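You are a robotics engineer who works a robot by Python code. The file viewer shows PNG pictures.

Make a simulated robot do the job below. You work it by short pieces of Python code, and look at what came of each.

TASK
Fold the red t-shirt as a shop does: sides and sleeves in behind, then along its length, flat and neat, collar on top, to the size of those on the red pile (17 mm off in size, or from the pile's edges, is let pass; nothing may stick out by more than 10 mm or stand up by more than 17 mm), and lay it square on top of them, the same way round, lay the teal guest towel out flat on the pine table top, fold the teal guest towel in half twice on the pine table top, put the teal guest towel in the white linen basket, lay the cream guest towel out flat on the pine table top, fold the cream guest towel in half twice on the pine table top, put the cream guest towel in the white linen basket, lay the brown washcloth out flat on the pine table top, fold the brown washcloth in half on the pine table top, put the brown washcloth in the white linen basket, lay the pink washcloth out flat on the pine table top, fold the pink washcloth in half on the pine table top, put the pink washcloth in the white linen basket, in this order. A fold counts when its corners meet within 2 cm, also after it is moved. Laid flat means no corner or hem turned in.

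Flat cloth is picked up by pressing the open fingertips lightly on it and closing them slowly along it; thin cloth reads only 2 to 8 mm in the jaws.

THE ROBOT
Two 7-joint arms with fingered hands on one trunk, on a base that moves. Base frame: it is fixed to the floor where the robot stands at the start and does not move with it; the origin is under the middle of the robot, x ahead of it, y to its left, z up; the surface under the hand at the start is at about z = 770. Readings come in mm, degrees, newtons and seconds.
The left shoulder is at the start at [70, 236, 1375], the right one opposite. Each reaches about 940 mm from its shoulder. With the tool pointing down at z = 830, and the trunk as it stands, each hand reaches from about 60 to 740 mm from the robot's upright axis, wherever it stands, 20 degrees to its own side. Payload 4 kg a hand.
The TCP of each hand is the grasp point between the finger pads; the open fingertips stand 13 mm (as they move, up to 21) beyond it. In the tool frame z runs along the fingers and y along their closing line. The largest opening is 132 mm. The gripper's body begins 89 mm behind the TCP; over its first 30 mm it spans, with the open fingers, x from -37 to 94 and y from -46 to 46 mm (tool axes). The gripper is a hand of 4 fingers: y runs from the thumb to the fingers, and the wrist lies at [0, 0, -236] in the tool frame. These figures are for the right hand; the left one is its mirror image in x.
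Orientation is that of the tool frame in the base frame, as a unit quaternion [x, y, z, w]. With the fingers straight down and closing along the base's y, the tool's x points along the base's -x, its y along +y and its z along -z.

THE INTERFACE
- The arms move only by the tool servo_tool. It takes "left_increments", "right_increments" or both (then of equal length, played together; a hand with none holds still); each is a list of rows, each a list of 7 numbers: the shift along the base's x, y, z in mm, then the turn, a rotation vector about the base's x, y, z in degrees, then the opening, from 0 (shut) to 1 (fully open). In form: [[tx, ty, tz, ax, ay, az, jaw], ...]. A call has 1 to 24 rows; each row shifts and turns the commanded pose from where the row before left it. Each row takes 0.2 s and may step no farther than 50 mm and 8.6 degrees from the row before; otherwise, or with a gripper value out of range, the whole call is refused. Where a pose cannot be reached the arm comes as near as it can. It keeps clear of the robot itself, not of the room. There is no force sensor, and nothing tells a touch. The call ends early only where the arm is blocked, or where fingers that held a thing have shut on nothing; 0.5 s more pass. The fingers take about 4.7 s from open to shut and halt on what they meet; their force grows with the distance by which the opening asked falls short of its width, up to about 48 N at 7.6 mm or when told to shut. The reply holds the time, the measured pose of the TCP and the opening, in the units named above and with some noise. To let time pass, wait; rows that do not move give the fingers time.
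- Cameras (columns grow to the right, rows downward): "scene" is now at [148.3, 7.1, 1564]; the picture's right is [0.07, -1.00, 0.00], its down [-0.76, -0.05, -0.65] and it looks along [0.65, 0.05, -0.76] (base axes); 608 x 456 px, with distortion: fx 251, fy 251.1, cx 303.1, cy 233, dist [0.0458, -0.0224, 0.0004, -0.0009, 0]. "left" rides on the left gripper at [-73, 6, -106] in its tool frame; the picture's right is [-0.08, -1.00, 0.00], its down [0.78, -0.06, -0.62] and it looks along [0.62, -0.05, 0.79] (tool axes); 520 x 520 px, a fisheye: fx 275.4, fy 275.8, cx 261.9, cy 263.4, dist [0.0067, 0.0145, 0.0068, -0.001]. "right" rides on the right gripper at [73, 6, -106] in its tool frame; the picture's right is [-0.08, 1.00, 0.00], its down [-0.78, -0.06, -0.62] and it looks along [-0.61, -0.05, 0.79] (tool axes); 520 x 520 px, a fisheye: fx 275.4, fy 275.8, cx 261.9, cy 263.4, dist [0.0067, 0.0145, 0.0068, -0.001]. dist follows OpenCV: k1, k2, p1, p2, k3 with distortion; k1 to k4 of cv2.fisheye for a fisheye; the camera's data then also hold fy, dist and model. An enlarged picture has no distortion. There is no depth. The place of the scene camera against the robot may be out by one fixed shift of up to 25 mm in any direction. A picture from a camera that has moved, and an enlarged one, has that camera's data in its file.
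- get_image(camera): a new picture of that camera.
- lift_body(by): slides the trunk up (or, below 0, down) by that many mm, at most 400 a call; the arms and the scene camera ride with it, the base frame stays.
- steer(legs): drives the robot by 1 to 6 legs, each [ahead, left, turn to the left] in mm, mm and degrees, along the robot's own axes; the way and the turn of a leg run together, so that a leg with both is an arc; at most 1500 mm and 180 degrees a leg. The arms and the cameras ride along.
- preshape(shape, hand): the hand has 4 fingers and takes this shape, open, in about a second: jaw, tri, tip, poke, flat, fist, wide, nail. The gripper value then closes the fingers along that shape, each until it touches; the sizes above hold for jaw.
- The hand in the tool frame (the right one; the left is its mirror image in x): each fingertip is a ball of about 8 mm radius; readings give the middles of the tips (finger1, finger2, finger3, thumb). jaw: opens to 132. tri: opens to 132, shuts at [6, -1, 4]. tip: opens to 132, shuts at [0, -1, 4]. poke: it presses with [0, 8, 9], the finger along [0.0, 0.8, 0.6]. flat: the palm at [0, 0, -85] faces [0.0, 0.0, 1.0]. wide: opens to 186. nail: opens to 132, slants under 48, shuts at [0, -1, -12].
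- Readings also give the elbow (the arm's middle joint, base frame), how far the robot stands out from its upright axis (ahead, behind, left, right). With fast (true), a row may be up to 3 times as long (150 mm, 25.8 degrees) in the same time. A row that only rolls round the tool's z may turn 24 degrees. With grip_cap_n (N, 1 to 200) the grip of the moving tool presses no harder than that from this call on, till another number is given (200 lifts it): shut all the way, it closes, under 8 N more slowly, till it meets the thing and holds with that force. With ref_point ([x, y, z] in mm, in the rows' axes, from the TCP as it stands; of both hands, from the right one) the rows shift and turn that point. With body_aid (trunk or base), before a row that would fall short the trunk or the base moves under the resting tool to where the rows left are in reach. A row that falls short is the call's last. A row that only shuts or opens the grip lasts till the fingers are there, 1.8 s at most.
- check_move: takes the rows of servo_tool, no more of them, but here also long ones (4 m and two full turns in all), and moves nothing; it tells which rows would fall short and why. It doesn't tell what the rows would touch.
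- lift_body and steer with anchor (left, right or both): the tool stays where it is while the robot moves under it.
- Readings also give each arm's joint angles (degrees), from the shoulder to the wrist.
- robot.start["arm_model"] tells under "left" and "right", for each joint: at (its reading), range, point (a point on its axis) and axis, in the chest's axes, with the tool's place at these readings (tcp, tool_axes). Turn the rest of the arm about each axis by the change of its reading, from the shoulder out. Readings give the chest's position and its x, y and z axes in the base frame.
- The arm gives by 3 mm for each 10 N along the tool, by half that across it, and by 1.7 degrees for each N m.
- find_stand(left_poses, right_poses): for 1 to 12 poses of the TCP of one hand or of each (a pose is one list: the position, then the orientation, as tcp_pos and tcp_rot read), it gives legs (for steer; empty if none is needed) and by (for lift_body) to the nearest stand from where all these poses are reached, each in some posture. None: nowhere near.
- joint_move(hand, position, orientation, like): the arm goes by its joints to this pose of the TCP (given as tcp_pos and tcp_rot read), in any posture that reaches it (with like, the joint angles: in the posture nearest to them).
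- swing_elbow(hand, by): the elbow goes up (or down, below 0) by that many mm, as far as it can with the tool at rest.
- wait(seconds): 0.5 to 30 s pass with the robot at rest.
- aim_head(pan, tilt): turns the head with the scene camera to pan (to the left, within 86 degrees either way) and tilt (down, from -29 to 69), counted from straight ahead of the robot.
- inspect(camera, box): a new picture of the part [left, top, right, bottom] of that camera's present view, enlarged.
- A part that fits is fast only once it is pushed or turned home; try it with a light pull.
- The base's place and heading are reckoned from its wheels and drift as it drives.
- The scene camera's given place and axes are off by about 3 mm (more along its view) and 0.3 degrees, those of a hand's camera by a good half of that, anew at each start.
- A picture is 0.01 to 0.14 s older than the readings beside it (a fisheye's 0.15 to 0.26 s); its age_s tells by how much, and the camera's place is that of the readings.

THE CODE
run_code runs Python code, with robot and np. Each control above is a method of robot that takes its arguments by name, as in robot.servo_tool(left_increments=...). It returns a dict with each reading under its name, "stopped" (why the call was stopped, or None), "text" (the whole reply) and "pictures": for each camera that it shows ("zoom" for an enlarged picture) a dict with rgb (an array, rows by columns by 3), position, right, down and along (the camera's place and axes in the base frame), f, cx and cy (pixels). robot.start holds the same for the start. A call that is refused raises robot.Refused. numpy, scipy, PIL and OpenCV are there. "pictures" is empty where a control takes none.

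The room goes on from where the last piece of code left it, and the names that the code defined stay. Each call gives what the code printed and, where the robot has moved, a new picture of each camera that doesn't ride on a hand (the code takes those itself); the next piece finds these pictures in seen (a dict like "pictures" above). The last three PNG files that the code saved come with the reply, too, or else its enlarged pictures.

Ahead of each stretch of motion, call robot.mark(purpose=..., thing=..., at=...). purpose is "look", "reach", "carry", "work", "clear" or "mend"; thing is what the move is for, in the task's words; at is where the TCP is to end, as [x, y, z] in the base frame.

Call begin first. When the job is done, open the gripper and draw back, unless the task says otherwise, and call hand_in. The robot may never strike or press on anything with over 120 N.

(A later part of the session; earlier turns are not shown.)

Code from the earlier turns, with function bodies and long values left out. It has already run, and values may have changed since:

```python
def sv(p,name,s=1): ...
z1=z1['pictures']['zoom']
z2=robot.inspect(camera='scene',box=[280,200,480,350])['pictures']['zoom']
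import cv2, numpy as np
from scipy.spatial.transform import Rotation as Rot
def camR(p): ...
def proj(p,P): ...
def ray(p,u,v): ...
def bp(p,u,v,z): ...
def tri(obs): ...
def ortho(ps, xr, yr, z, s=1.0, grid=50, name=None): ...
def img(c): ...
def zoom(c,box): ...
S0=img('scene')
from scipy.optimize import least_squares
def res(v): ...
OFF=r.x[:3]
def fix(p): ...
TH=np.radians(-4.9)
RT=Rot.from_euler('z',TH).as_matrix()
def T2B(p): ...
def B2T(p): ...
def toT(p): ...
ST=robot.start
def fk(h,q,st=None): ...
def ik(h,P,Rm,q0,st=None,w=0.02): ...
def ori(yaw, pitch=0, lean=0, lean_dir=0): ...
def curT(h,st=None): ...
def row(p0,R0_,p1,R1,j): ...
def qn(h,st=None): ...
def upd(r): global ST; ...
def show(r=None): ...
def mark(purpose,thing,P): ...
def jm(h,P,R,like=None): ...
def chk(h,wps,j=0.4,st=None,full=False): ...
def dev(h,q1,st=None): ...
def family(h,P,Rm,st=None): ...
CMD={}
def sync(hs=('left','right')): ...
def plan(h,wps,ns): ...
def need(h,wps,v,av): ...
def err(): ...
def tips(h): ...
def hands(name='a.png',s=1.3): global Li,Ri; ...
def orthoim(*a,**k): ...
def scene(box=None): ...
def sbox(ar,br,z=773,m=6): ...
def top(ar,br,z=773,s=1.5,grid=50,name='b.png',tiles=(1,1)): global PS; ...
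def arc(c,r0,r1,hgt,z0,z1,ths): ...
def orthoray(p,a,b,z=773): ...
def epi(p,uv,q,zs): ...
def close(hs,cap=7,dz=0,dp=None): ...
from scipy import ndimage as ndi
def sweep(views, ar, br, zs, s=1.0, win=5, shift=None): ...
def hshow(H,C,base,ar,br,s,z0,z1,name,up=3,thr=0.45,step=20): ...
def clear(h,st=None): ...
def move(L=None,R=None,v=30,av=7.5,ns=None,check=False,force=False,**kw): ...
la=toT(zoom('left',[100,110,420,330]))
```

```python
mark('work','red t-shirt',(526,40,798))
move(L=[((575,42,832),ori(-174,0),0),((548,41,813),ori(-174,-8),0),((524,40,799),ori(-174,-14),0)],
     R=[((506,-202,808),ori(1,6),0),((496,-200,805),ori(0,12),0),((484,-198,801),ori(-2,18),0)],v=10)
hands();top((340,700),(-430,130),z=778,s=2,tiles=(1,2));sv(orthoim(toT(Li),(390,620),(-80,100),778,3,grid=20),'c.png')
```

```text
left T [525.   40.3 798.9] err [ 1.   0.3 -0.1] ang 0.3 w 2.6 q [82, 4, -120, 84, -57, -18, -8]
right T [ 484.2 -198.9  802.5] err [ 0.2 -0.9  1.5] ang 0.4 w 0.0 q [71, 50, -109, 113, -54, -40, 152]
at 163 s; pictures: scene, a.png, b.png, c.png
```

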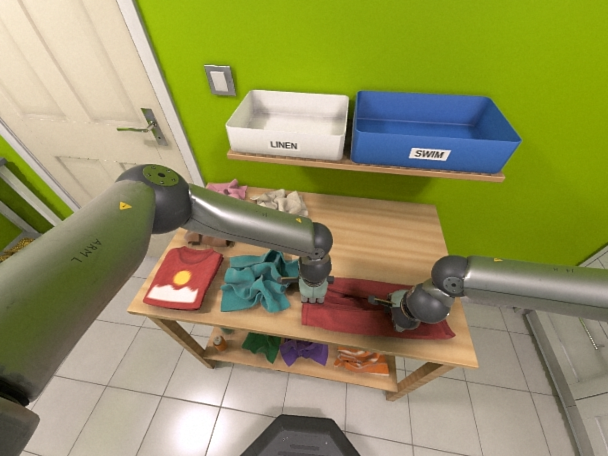

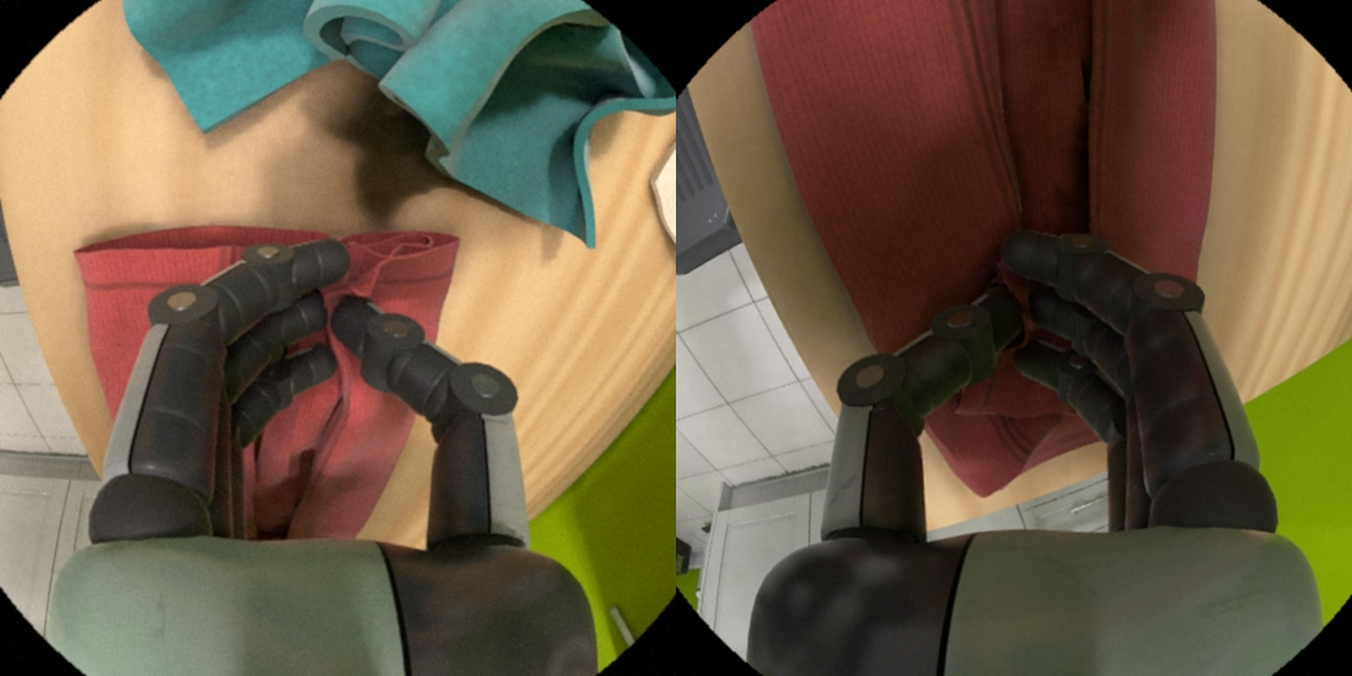

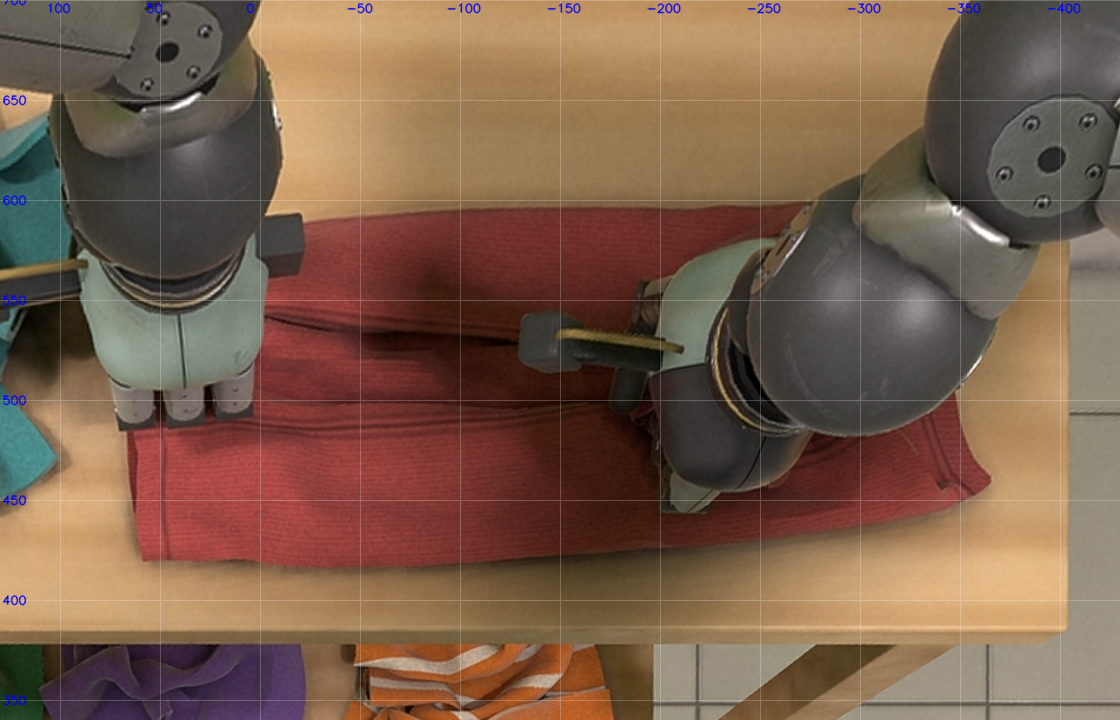

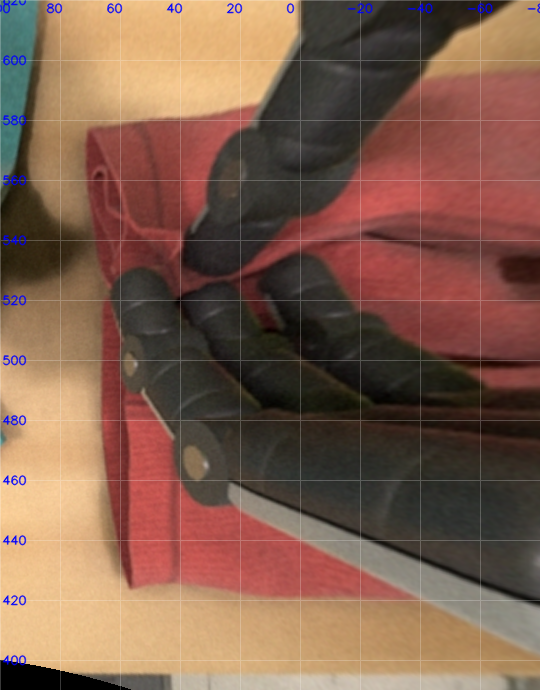

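```python
Lw=[((524,40,800),ori(-174,-10),14),((523,40,806),ori(-172,-4),26),((500,55,850),ori(-150,0),30),((440,90,870),ori(-88,0),32)]
Rw=[((480,-198,801),ori(0,14),14),((472,-197,803),ori(2,4),26),((460,-190,845),ori(20,0),30),((570,-130,885),ori(85,0),32)]
mark('clear','red t-shirt',Rw[-1][0])
move(L=Lw,R=Rw,ns=[3,3,4,9])
hands();top((340,700),(-430,130),z=778,s=2,tiles=(1,2));
sa=scene(sbox((420,630),(-380,-160)));sv(sa,'c.png',1.6)
```

```text
left T [441.   90.1 870.2] err [1.  0.1 0.2] ang 0.3 w 31.1 q [84, 18, -107, 102, -73, -9, 81]
right T [ 570.  -129.8  885.8] err [-0.   0.2  0.8] ang 0.2 w 31.8 q [90, 30, -111, 88, -69, 0, 68]
at 168 s; pictures: scene, a.png, b.png, c.png
```

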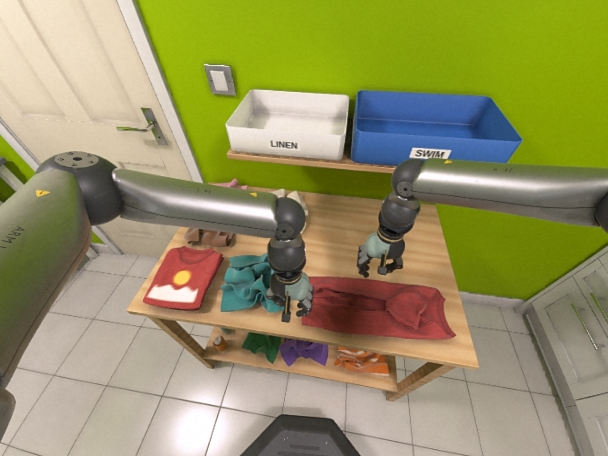

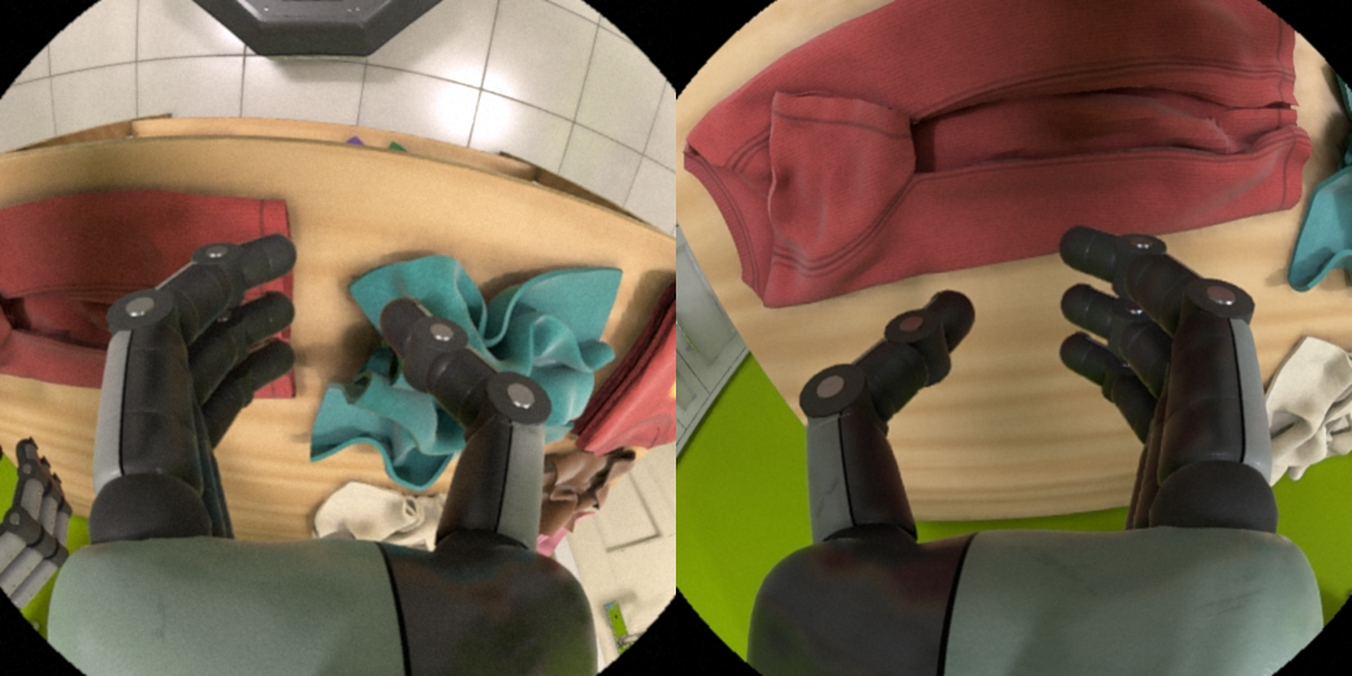

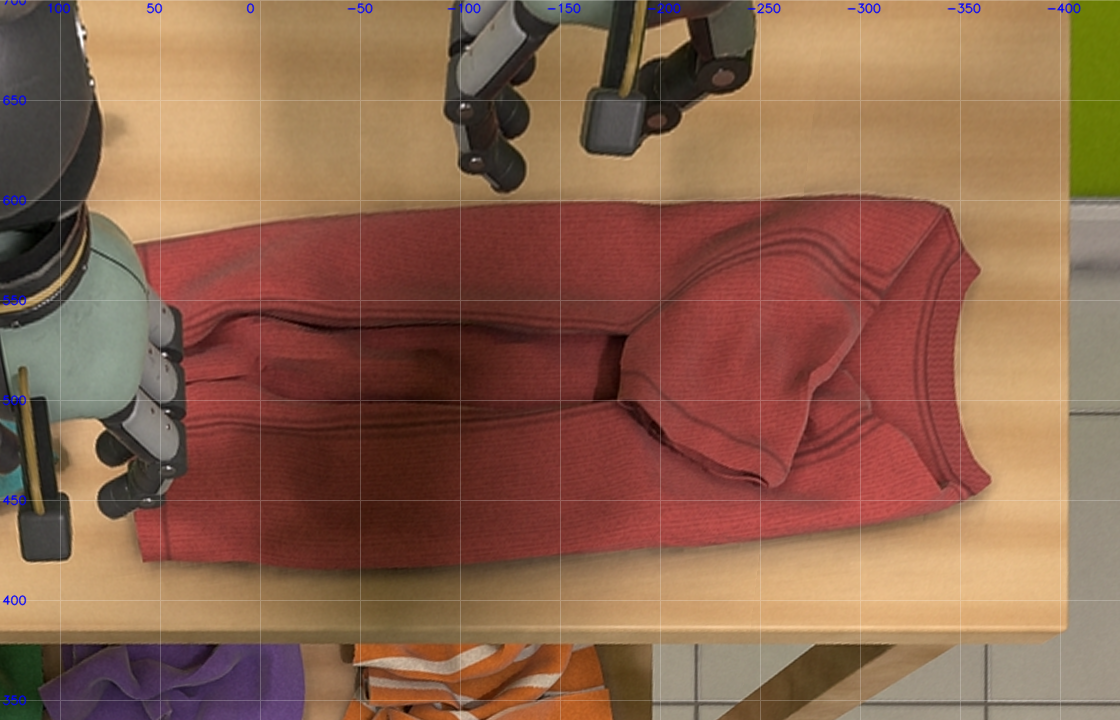

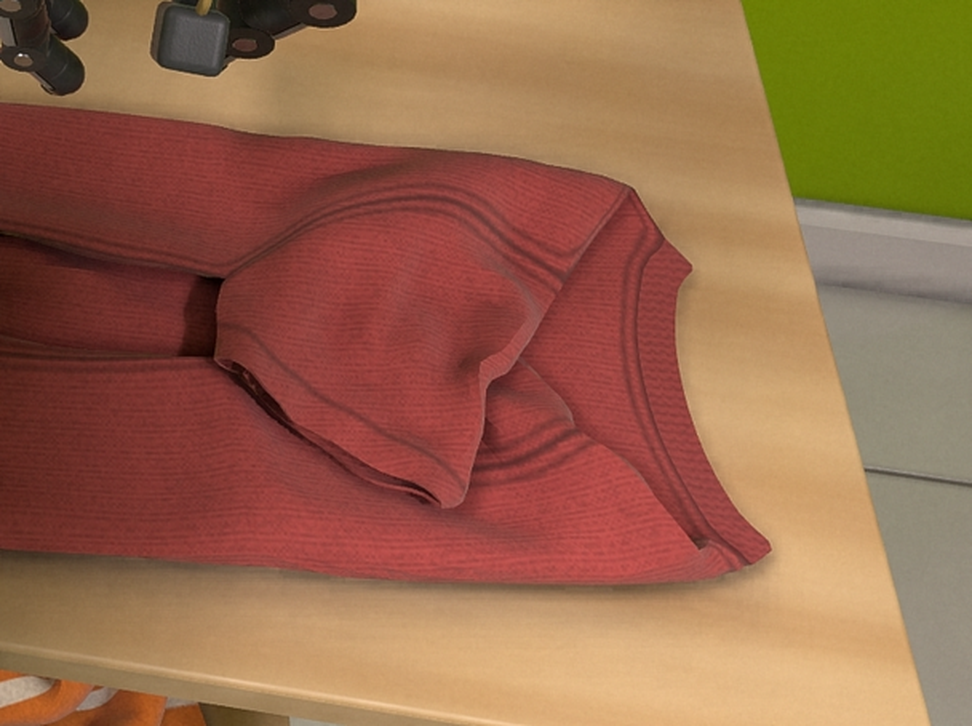

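```python
def simst(dy,z,dx=0):
    s=dict(ST);c=np.array(ST['chest position']);s['chest position']=[c[0]+dx,c[1]+dy,z];return s
def segd(p,q,r,s_):
    A=p+np.outer(np.linspace(0,1,12),q-p);B=r+np.outer(np.linspace(0,1,12),s_-r)
    return np.linalg.norm(A[:,None]-B[None],axis=2).min()
for dy,z in [(-150,1300),(-150,1250),(-180,1270),(-200,1250)]:
    s=simst(dy,z);print('---',dy,z)
    ql=qn('left');qr=qn('right').copy();qr[6]=-110
    for PL,PR,pt in [((437,45,787),(560,45,787),0),((448,-140,975),(570,-140,975),0),((462,-318,810),(585,-318,810),-10),((462,-322,790),(585,-322,790),0)]:
        ql,el=ik('left',T2B(PL),RT@ori(-88,pt),ql,s);qr,er=ik('right',T2B(PR),RT@ori(-88,pt),qr,s)
        pl=fk('left',ql,s)[0];pr=fk('right',qr,s)[0]
        print(ql.round(),round(el),qr.round(),round(er),'fore-fore',round(segd(pl[3],pl[4],pr[3],pr[4])),'Rfore-Lwrist',round(segd(pl[4],pl[6],pr[3],pr[4])),'Lfore-Rwrist',round(segd(pl[3],pl[4],pr[4],pr[6])))
```

```text
--- -150 1300
[  80.   33. -114.  103.  -62.  -15.   66.] 0 [  54.  -23.  -38.   23.  -56.  -67. -172.] 6 fore-fore 142 Rfore-Lwrist 139 Lfore-Rwrist 145
[ 96.   8. -99. 103. -81.   4.  92.] 0 [  77.  -16.   19.    2.  -84. -115. -167.] 77 fore-fore 126 Rfore-Lwrist 112 Lfore-Rwrist 262
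[ 64. -23. -90.  50. -84. -28.  69.] 37 [  51.   36.  -56.   76.  -84.  -24. -149.] 0 fore-fore 149 Rfore-Lwrist 149 Lfore-Rwrist 154
[ 57. -23. -79.  44. -80. -37.  57.] 9 [  56.   32.  -67.   73.  -84.  -28. -143.] 0 fore-fore 124 Rfore-Lwrist 124 Lfore-Rwrist 127
--- -150 1250
[  84.   35. -111.  109.  -68.  -12.   70.] 0 [  79.  -23. -109.   34.  -71.    6. -118.] 11 fore-fore 86 Rfore-Lwrist 86 Lfore-Rwrist 92
[101.   9. -95. 104. -84.   9.  93.] 0 [ 101.   13. -100.   83.  -84.   12. -107.] 0 fore-fore 109 Rfore-Lwrist 109 Lfore-Rwrist 120
[ 76. -23. -97.  58. -84. -12.  78.] 35 [  86.   41. -109.   89.  -61.    4. -129.] 0 fore-fore 126 Rfore-Lwrist 126 Lfore-Rwrist 131
[ 68. -23. -88.  51. -84. -23.  69.] 6 [  86.   34. -112.   85.  -66.   -1. -125.] 0 fore-fore 95 Rfore-Lwrist 95 Lfore-Rwrist 103
--- -180 1270
[  83.   39. -113.  108.  -65.  -14.   65.] 0 [  50.  -23.  -34.   33.  -58.  -74. -171.] 20 fore-fore 162 Rfore-Lwrist 153 Lfore-Rwrist 156
[100.  13. -97. 108. -82.   7.  92.] 0 [  79.  -19.   20.    2.  -84. -115. -164.] 72 fore-fore 140 Rfore-Lwrist 119 Lfore-Rwrist 261
[  75.  -23. -101.   56.  -84.  -11.   77.] 20 [  73.   -3. -116.    2.  -84.   36. -172.] 77 fore-fore 23 Rfore-Lwrist 23 Lfore-Rwrist 235
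[  72.  -20. -100.   57.  -77.  -12.   75.] 0 [  72.   -6. -105.    2.  -84.   13. -168.] 70 fore-fore 37 Rfore-Lwrist 38 Lfore-Rwrist 218
--- -200 1250
[  85.   43. -112.  111.  -67.  -12.   64.] 0 [  55.  -23.  -42.   31.  -68.  -65. -157.] 32 fore-fore 170 Rfore-Lwrist 164 Lfore-Rwrist 159
[102.  17. -96. 111. -83.  10.  92.] 0 [  81.  -21.   21.    2.  -84. -115. -162.] 69 fore-fore 149 Rfore-Lwrist 124 Lfore-Rwrist 259
[  81.  -23. -105.   60.  -84.   -4.   81.] 8 [  74.   -7. -130.    2.  -84.   50. -167.] 82 fore-fore 8 Rfore-Lwrist 30 Lfore-Rwrist 245
[  78.  -16. -103.   67.  -76.   -7.   81.] 0 [  73.  -11. -130.    2.  -84.   37. -161.] 74 fore-fore 10 Rfore-Lwrist 25 Lfore-Rwrist 225
at 168 s; pictures: none, as the robot has not moved
```

```python
Lw=[((438,70,850),ori(-88,0),32),((438,55,830),ori(-88,1),32),((440,48,808),ori(-88,2),32)]
Rw=[((570,-60,870),ori(180,0),32),((564,40,835),ori(268,1),32),((562,50,808),ori(272,2),32)]
mark('reach','red t-shirt',Rw[-1][0])
move(L=Lw,R=Rw,v=[30,25,12],av=8.4)
hands();
sv(np.hstack([orthoim(toT(Li),(390,530),(-20,120),777,4,grid=20),orthoim(toT(Ri),(480,620),(-20,120),777,4,grid=20)]),'b.png')
```

```text
left T [441.5  47.4 807.9] err [ 1.5 -0.6 -0.1] ang 0.2 w 31.1 q [96, 0, -136, 96, -42, 1, 92]
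right T [561.9  49.9 809.1] err [-0.1 -0.1  1.1] ang 0.3 w 31.8 q [86, -5, -126, 62, -58, 12, -106]
at 176 s; pictures: scene, a.png, b.png
```

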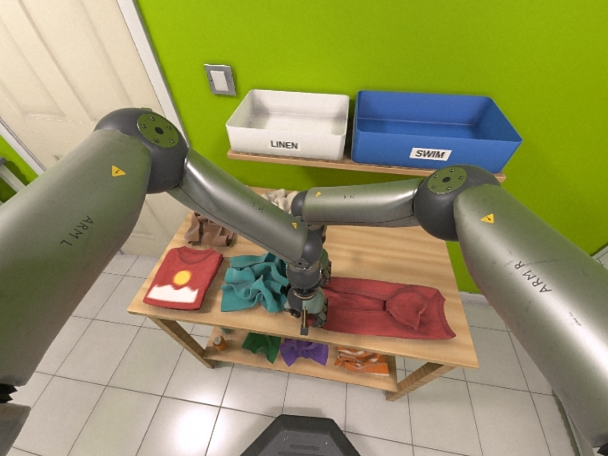

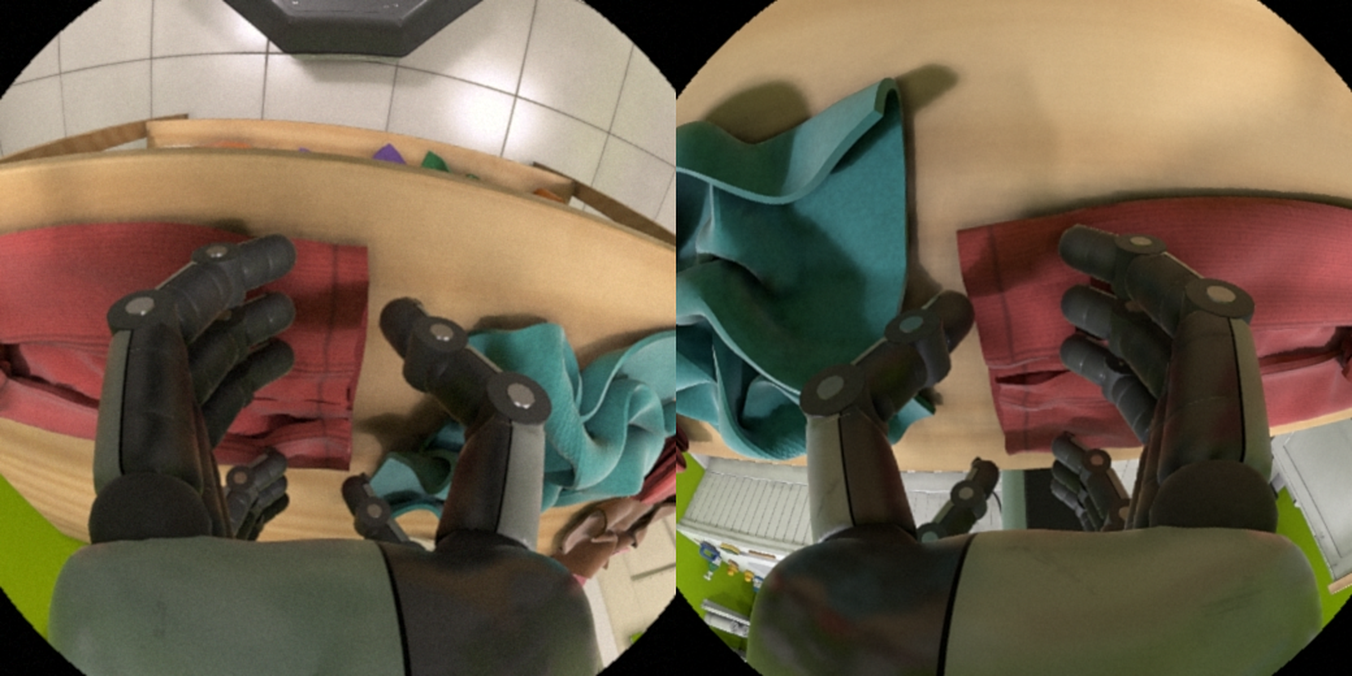

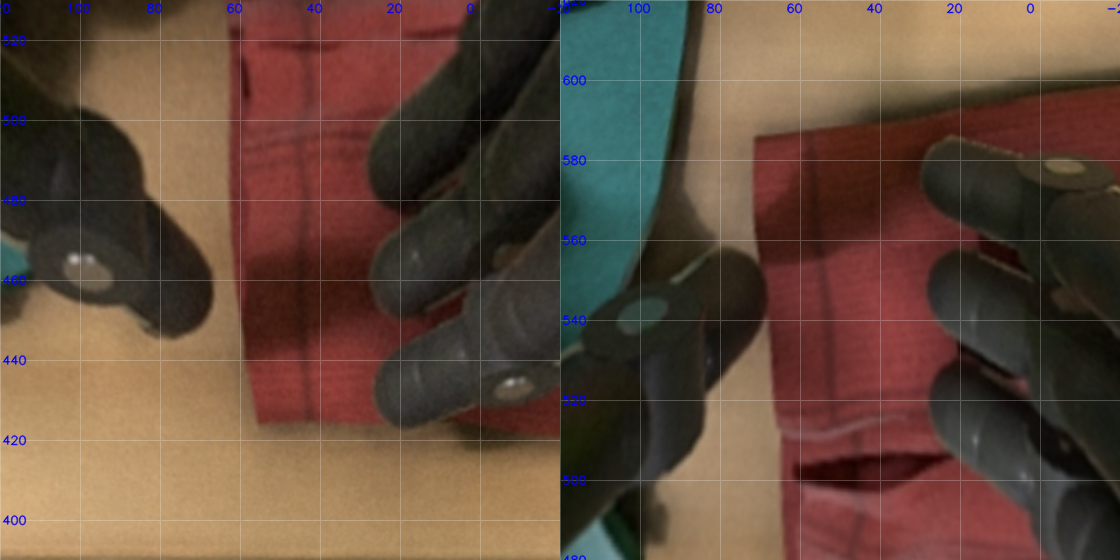

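```python
mark('reach','red t-shirt',(443,31,787))
move(L=[((442,31,800),ori(-85,2),32),((442,31,787.5),None,32)],R=[((565,43,799),ori(275,2),32),((565,43,785.5),None,32)],v=[10,5])
close(['left','right'],dp={'left':(0,-4,0),'right':(0,-4,0)})
hands()
```

```text
left T [443.6  30.4 788.8] err [ 1.6 -0.6  1.3] ang 0.3 w 31.4 q [94, -4, -139, 92, -38, 2, 96]
right T [565.   42.3 787.4] err [-0.  -0.7  1.9] ang 0.4 w 31.8 q [82, -5, -125, 57, -58, 10, -113]
left T [443.3  26.  787.9] err [ 1.3 -1.   0.4] ang 0.3 w 11.5 q [94, -5, -139, 92, -39, 2, 96]
right T [565.1  38.7 787. ] err [ 0.1 -0.3  1.5] ang 0.4 w 11.5 q [82, -4, -125, 58, -58, 10, -113]
left w 5.2 [[-22.7, 6.5, 3.2], [-0.1, 10.4, 4.8], [23.1, 9.6, 3.9], [0.2, -7.9, 2.2]]
right w 4.8 [[23.2, 7.2, 4.0], [0.4, 11.0, 5.4], [-22.3, 7.5, 3.3], [-0.4, -7.6, 1.6]]
at 183 s; pictures: scene, a.png
```

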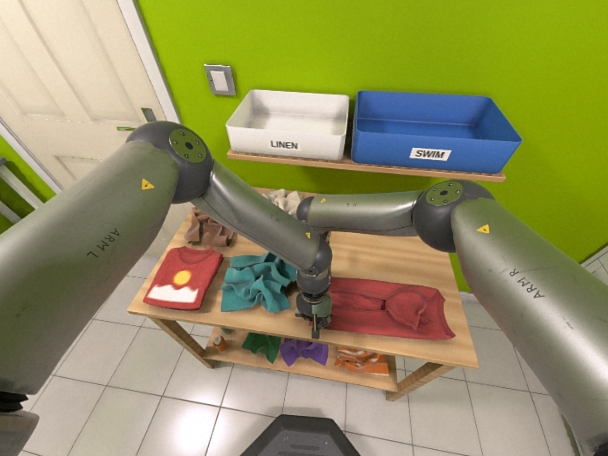

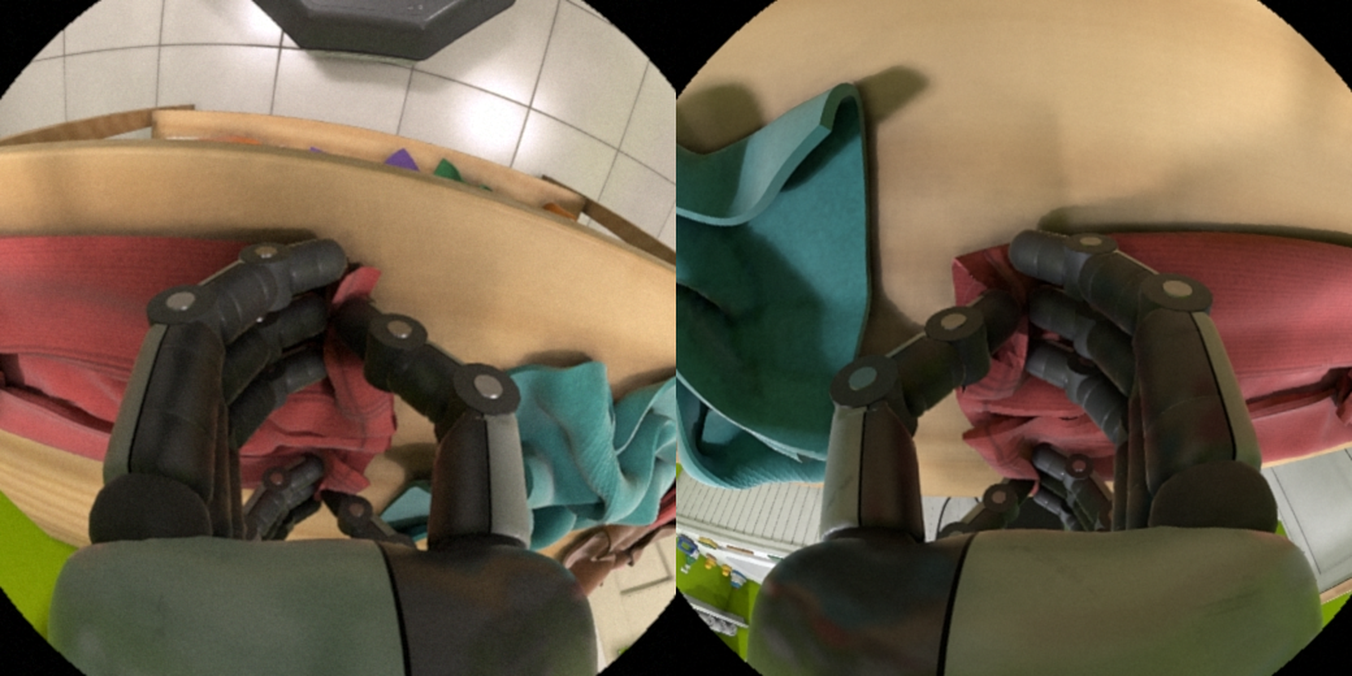

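```python
Lw=[((441,22,800),ori(-85,2),0),((442,-78,892),ori(-87,0),0)]
Rw=[((567,34,799),ori(275,2),0),((574,-70,892),ori(273,0),0)]
mark('work','red t-shirt',Rw[-1][0])
move(L=Lw,R=Rw,v=[8,16])
hands();top((340,700),(-430,130),z=778,s=2,tiles=(1,2));
```

```text
left T [444.2 -79.2 890.6] err [ 2.2 -1.2 -1.4] ang 0.4 w 0.4 q [97, -12, -120, 85, -60, 9, 97]
right T [573.8 -71.9 892. ] err [-0.2 -1.9  0. ] ang 0.6 w 0.0 q [96, 18, -121, 84, -62, 8, -112]
at 188 s; pictures: scene, a.png, b.png
```

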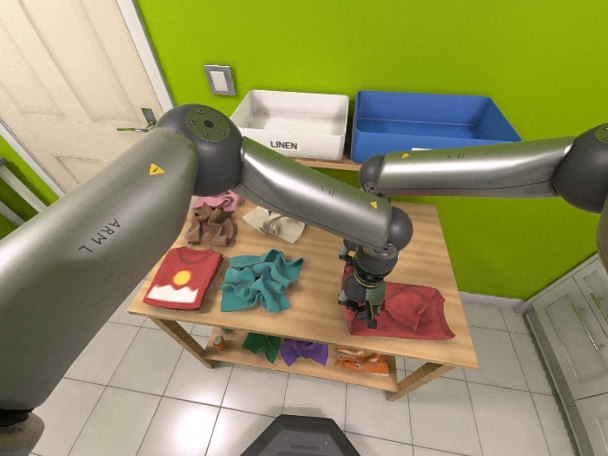

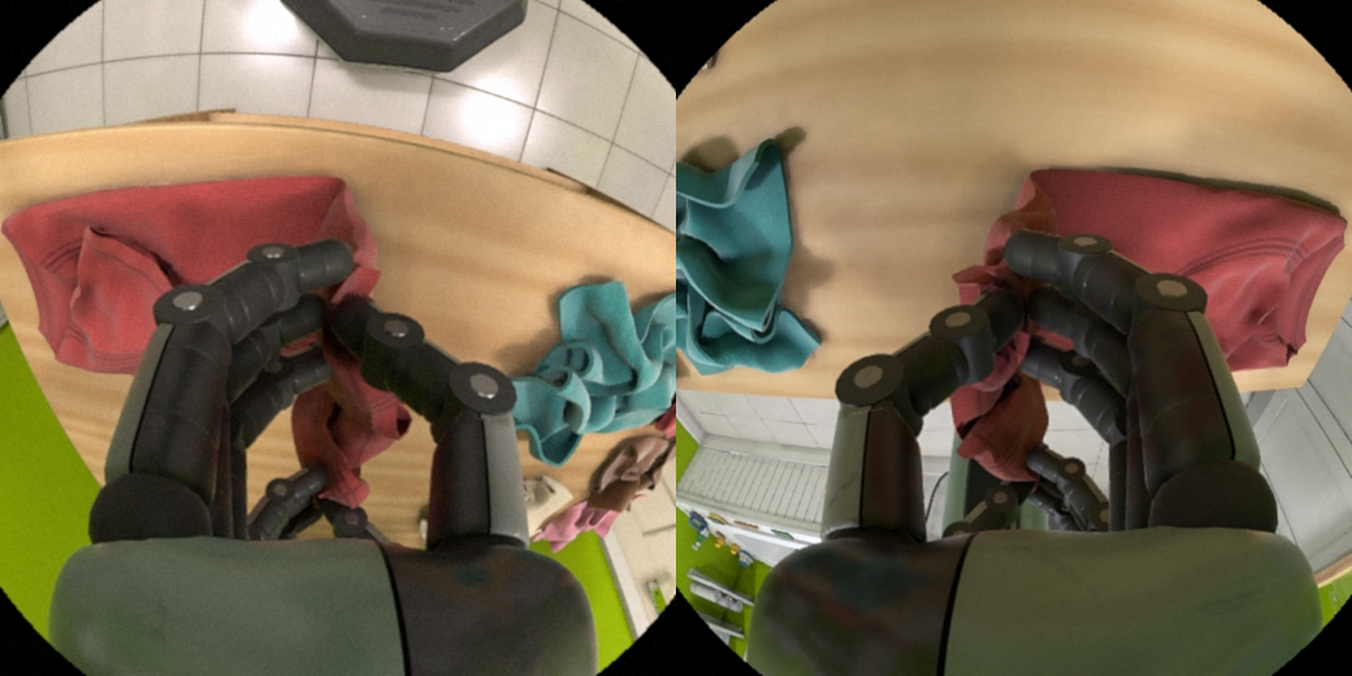

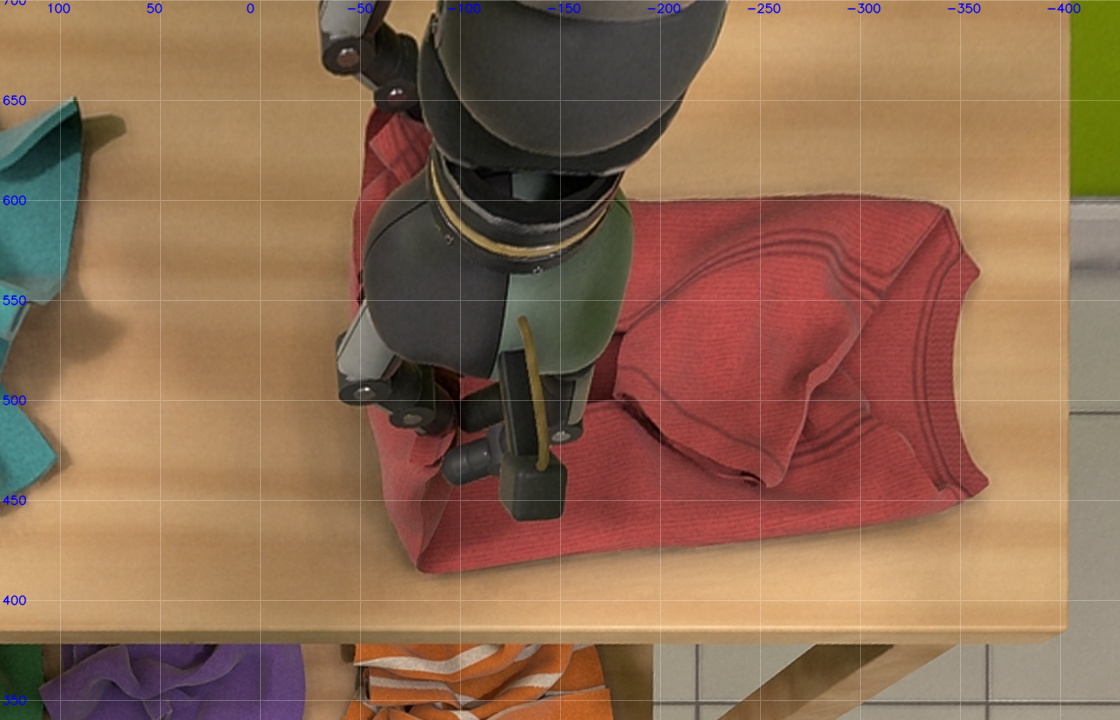

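```python
TO=np.zeros(3)
def T2Bp(p): return RT@np.asarray(p,float)+TO
def B2Tp(p): return RT.T@(np.asarray(p,float)-TO)
def fix(p):
    q=dict(p);hd=np.radians(ST['robot x, y, heading'][2]+0.2)
    q['position']=np.array(p['position'])+Rot.from_euler('z',hd).apply(OFF);return q
def toT(p):
    q=dict(p);q['position']=B2Tp(p['position'])
    for k in('right','down','along'): q[k]=B2T(p[k])
    return q
def curT(h,st=None):
    st=st or ST
    return B2Tp(st[h+'_tcp_pos']),RT.T@Rot.from_quat(st[h+'_tcp_rot']).as_matrix()
def mark(purpose,thing,P): robot.mark(purpose=purpose,thing=thing,at=[float(round(v,1)) for v in T2Bp(P)])
def sbox(ar,br,z=773,m=6):
    uv=proj(scene(),np.array([(a,b,z) for a in ar for b in br]))
    lo=np.nanmin(uv,0)-m;hi=np.nanmax(uv,0)+m
    return [max(lo[0],0),max(lo[1],0),min(hi[0],608),min(hi[1],456)]
def samp(ps,P):
    out=np.full(P.shape[:-1]+(3,),np.nan,np.float32)
    for p in ps:
        uv=np.nan_to_num(proj(p,P),nan=-100).astype(np.float32);h,w=p['rgb'].shape[:2]
        im=cv2.remap(p['rgb'].astype(np.float32),uv[...,0],uv[...,1],cv2.INTER_LINEAR)
        ok=(uv[...,0]>1)&(uv[...,0]<w-2)&(uv[...,1]>1)&(uv[...,1]<h-2);out[ok]=im[ok]
    return out
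def edges(ps,z=773,W=24):
    E={'R':[((a,-407),(0,-1)) for a in range(410,990,12)],'L':[((a,579),(0,1)) for a in range(410,830,12)],'F':[((1001,b),(1,0)) for b in range(-390,560,12)]}
    t=np.arange(-W,W+.1,0.5);out=[]
    for k,l in E.items():
        P=np.array([[(p[0]+n[0]*s,p[1]+n[1]*s,z) for s in t] for p,n in l],float)
        c=samp(ps,P);wood=(c[...,0]-c[...,1])/(c.sum(-1)+1)
        for (p,n),w_,cc in zip(l,wood,c):
            if np.isnan(w_).any(): continue
            w_=ndi.gaussian_filter1d(w_,2);g=-np.gradient(w_);i=g[8:-8].argmax()+8
            ins=w_[max(i-14,0):i-6].mean();o=w_[i+6:i+14].mean()
            if 0.055<ins<0.14 and ins-o>0.025 and cc[max(i-12,0)].sum()>230: out.append((k,p,n,t[i]))
    return out
def register(apply=True,ps=None):
    global RT,TO,TH
    if ps is None: ps=[scene()]+[scene(sbox(ar,br)) for ar,br in(((390,1010),(-430,-100)),((390,1010),(280,600)),((850,1020),(-150,330)))]
    e=edges(ps)
    def f(v): return [d-(n[0]*(v[0]-v[2]*p[1]/1000)+n[1]*(v[1]+v[2]*(p[0]-600)/1000))-(v[3] if k!='F' else 0) for k,p,n,d in e]+[0.5*v[3]]
    r=least_squares(f,np.zeros(4),loss='cauchy',f_scale=1.0);v=r.x
    print('edges',{k:sum(1 for x in e if x[0]==k) for k in 'RLF'},'da,db,mrad,dw',v,'mad',np.median(abs(r.fun)).round(2))
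    if apply:
        Rz=Rot.from_euler('z',v[2]/1000).as_matrix();c=np.array([600,0,0.])
        TO=TO+RT@(c-Rz@c+[v[0],v[1],0]);RT=RT@Rz;sync_keep()
    return v
def sync_keep():
    for h in('left','right'):
        p,R=curT(h);CMD[h]=[p,R,CMD[h][2]]
register(False,[toT(fix(S0)),toT(fix(z1)),toT(fix(z2))]);register(False)
print(curT('left')[0],curT('right')[0])
mark('work','red t-shirt',curT('right')[0])
r=upd(robot.steer(legs=[[0,-240,0]],anchor='both'));show()
register(False)
```

```text
edges {'R': 49, 'L': 26, 'F': 74} da,db,mrad,dw [ 2.7 -0.1  0.1  2. ] mad 0.44
edges {'R': 49, 'L': 15, 'F': 15} da,db,mrad,dw [ 3.6 -0.5 -4.2  0.5] mad 0.26
[444.2 -79.2 890.6] [573.8 -71.9 892. ]
t 192.4 stopped None base [0.8, -149.9, 0.2] chest [4.6, -152.8, 1313.0]
left T [443.4 -78.  891.3] y [0.06, -1.0, 0.0] z [0.0, -0.0, -1.0] w 0.4 q [101.6, 10.0, -124.7, 107.8, -55.5, 1.3, 93.0] elb [ 400.5  153.8 1365. ]
right T [573.1 -70.3 892.8] y [0.06, -1.0, 0.01] z [-0.01, -0.01, -1.0] w 0.0 q [92.7, -3.4, -117.4, 66.9, -65.5, 12.9, -106.0] elb [ 442.5 -302.4 1314.9]
edges {'R': 49, 'L': 18, 'F': 24} da,db,mrad,dw [ 1.4 -0.4 -0.3  0.9] mad 0.29
at 192 s; pictures: scene, 489_zoom.png, 491_zoom.png, 493_zoom.png
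```

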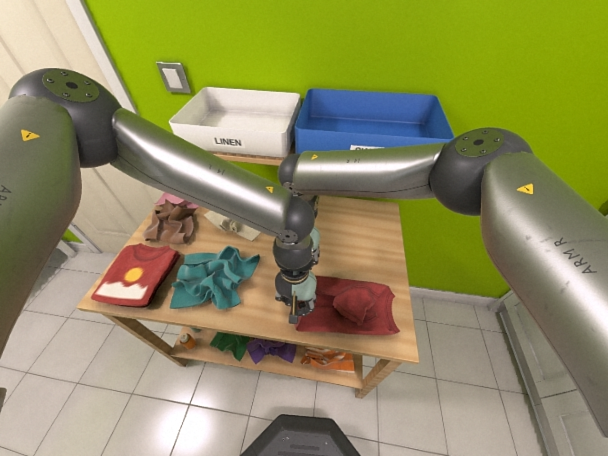

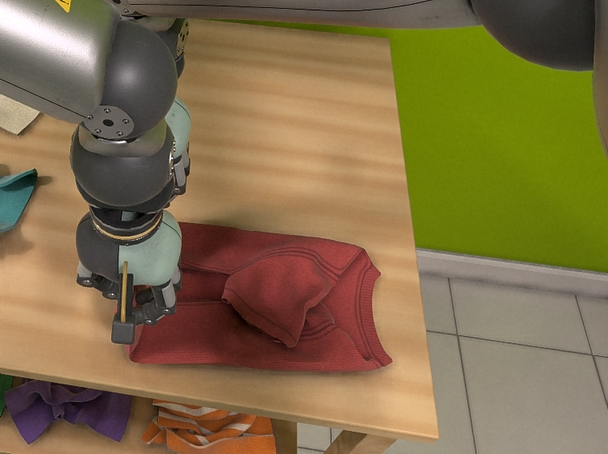

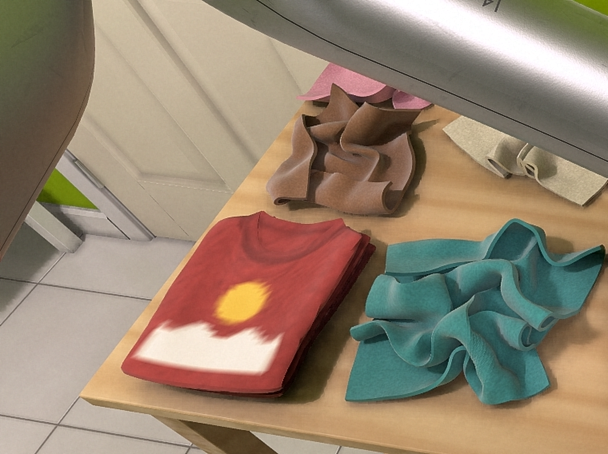

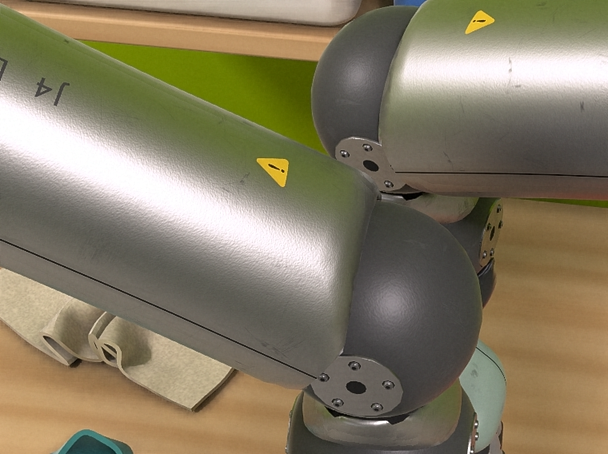

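```python
print(r['text'][:400]);sync_keep()
Lw=[((448,-146,958),ori(-88,0),0),((453,-225,888),ori(-89,-6),0),((458,-298,818),ori(-90,-12),0)]
Rw=[((580,-141,958),ori(272,0),0),((585,-223,888),ori(271,-6),0),((590,-298,818),ori(270,-12),0)]
move(L=Lw,R=Rw,check=True)
Lw2=[(P,ori(-89,p),0) for (P,_,_),p in zip(Lw,(4,8,10))];Rw2=[(P,ori(271,p),0) for (P,_,_),p in zip(Rw,(4,8,10))]
move(L=Lw2,R=Rw2,check=True)
```

```text
time: 192.4
left_tcp_pos: [435.1, -115.6, 891.3]
left_tcp_rot: [1.0, -0.014, 0.0, 0.002]
left_grip_width: 0.4
left_shape: jaw
left_fingertips: [[-22.9, 3.6, 4.0], [0.5, 10.8, 5.3], [23.5, 5.0, 3.8], [0.0, -7.4, 2.0]]
left_joint angles: [101.6, 10.0, -124.7, 107.8, -55.5, 1.3, 93.0]
left_elbow: [412.2, 119.0, 1365.0]
right_tcp_pos: [565.0, -119.0, 892.8]
right_tcp_rot: [1.0, -0.012, -0.003, 0.003]

12 left hand would fall short: row 3 (row 3: joint 2, 5 at its end (1 is at the shoulder); short by 50.0 mm and 3.0 degrees; no clear posture reaches the last pose from here; it does with the base 0.0 mm ahead and -100.0 to the left; it does with the tool turned by [-11.0, -9.0, -2.0] degrees about the base axes; with body_aid the robot looks for a place from which the rows are in reach)
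12 every row is in reach
at 192 s; pictures: scene
```

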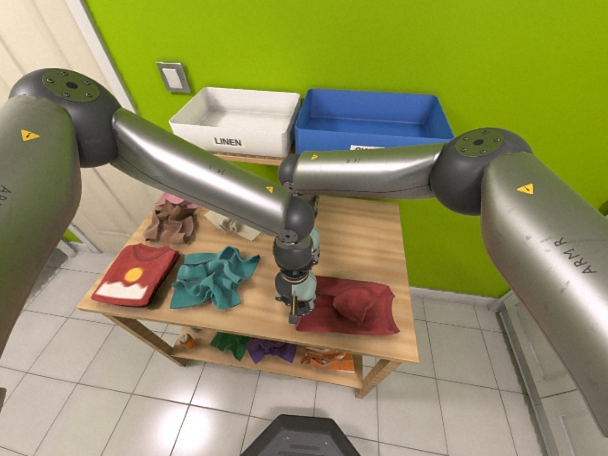

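```python
print([l for l in r['text'].split('\n') if ':' not in l or 'short' in l or 'anchor' in l])
mark('work','red t-shirt',Rw[0][0])
move(L=Lw[:1],R=Rw[:1],v=16)
r=upd(robot.steer(legs=[[0,-120,0]],anchor='both'));show();sync_keep()
print([l for l in r['text'].split('\n') if ':' not in l or 'short' in l or 'anchor' in l])
move(L=Lw[1:],R=Rw[1:],check=True)
hands();top((340,700),(-430,130),z=778,s=2,tiles=(1,2));
```

```text
['cut short: leg 1']
left T [ 447.9 -146.3  957.9] err [-0.1 -0.3 -0.1] ang 0.3 w 0.4 q [107, 2, -117, 104, -61, 10, 98]
right T [ 580.6 -141.1  958.2] err [ 0.6 -0.1  0.2] ang 0.4 w 0.0 q [100, 10, -114, 82, -69, 13, -105]
t 197.8 stopped None base [-1.2, -270.9, 0.3] chest [4.1, -272.1, 1313.6]
left T [ 446.8 -144.4  958.4] y [0.04, -1.0, -0.0] z [-0.0, 0.0, -1.0] w 0.4 q [110.1, 20.3, -122.3, 117.4, -59.8, 5.7, 90.0] elb [ 381.6   92.9 1413. ]
right T [ 578.9 -139.1  957.6] y [0.04, -1.0, -0.0] z [0.01, 0.0, -1.0] w 0.0 q [98.0, -9.3, -113.6, 63.0, -70.6, 17.7, -103.1] elb [ 440.6 -386.  1348. ]
[]
8 every row is in reach
at 198 s; pictures: scene, a.png, b.png
```

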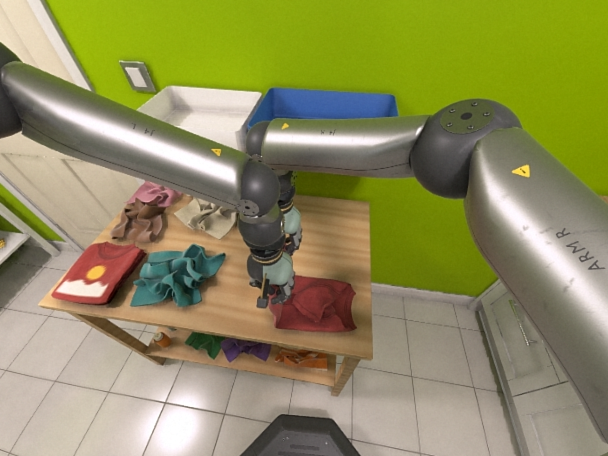

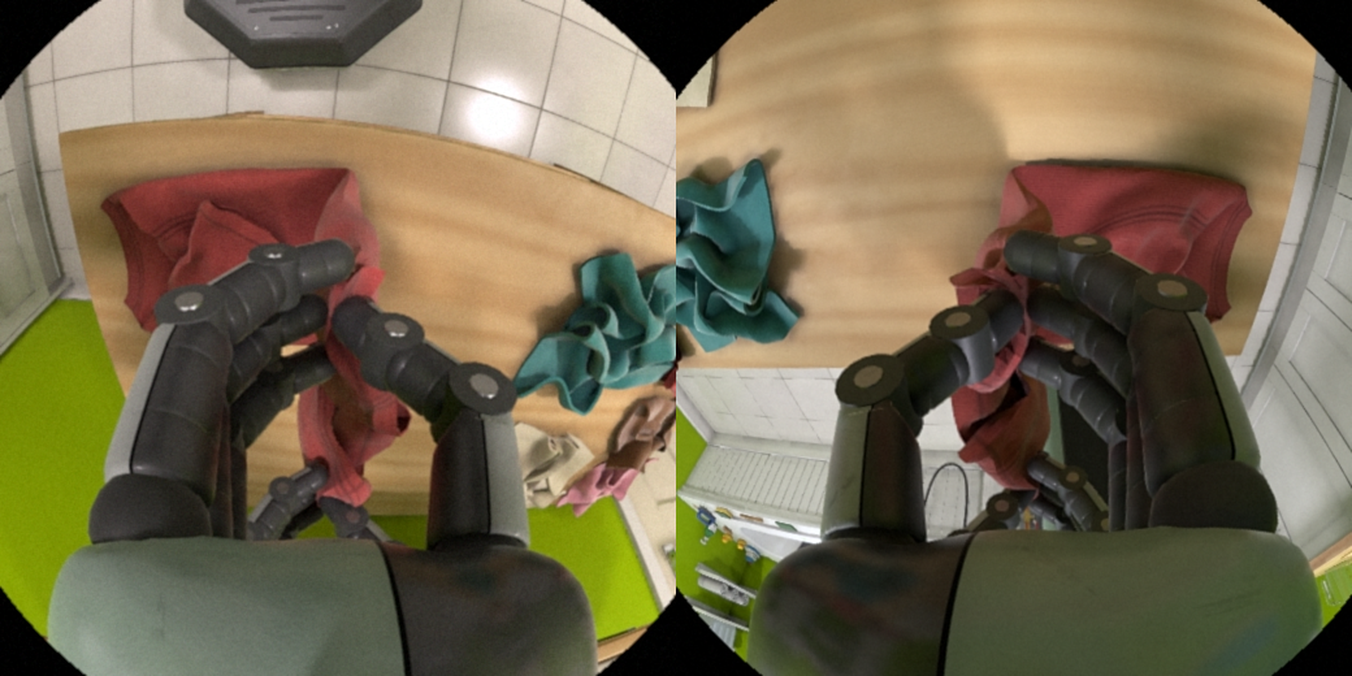

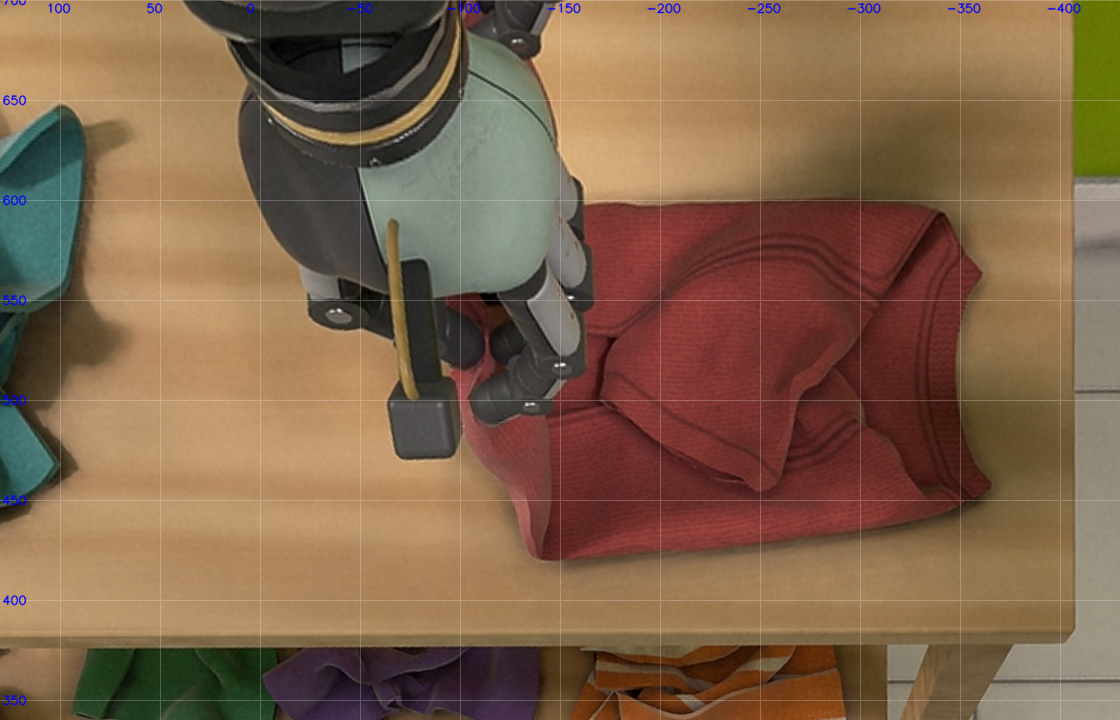

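```python
Lw=[((452,-222,888),ori(-89,-6),0),((456,-292,822),ori(-90,-14),0)]
Rw=[((587,-220,888),ori(271,-6),0),((592,-292,822),ori(270,-14),0)]
mark('work','red t-shirt',Rw[-1][0])
move(L=Lw,R=Rw,v=15)
hands();top((360,700),(-430,-60),z=785,s=2.6);
sv(np.hstack([orthoim(toT(Li),(390,560),(-400,-110),782,2.3,grid=20),orthoim(toT(Ri),(480,650),(-400,-110),782,2.3,grid=20)]),'c.png')
```

```text
left T [ 456.2 -293.5  822.4] err [ 0.2 -1.5  0.4] ang 0.5 w 0.4 q [88, -18, -126, 76, -69, 6, 91]
right T [ 591.2 -293.7  822.2] err [-0.8 -1.7  0.2] ang 0.3 w 0.0 q [85, 22, -118, 81, -47, 6, -114]
at 203 s; pictures: scene, a.png, b.png, c.png
```

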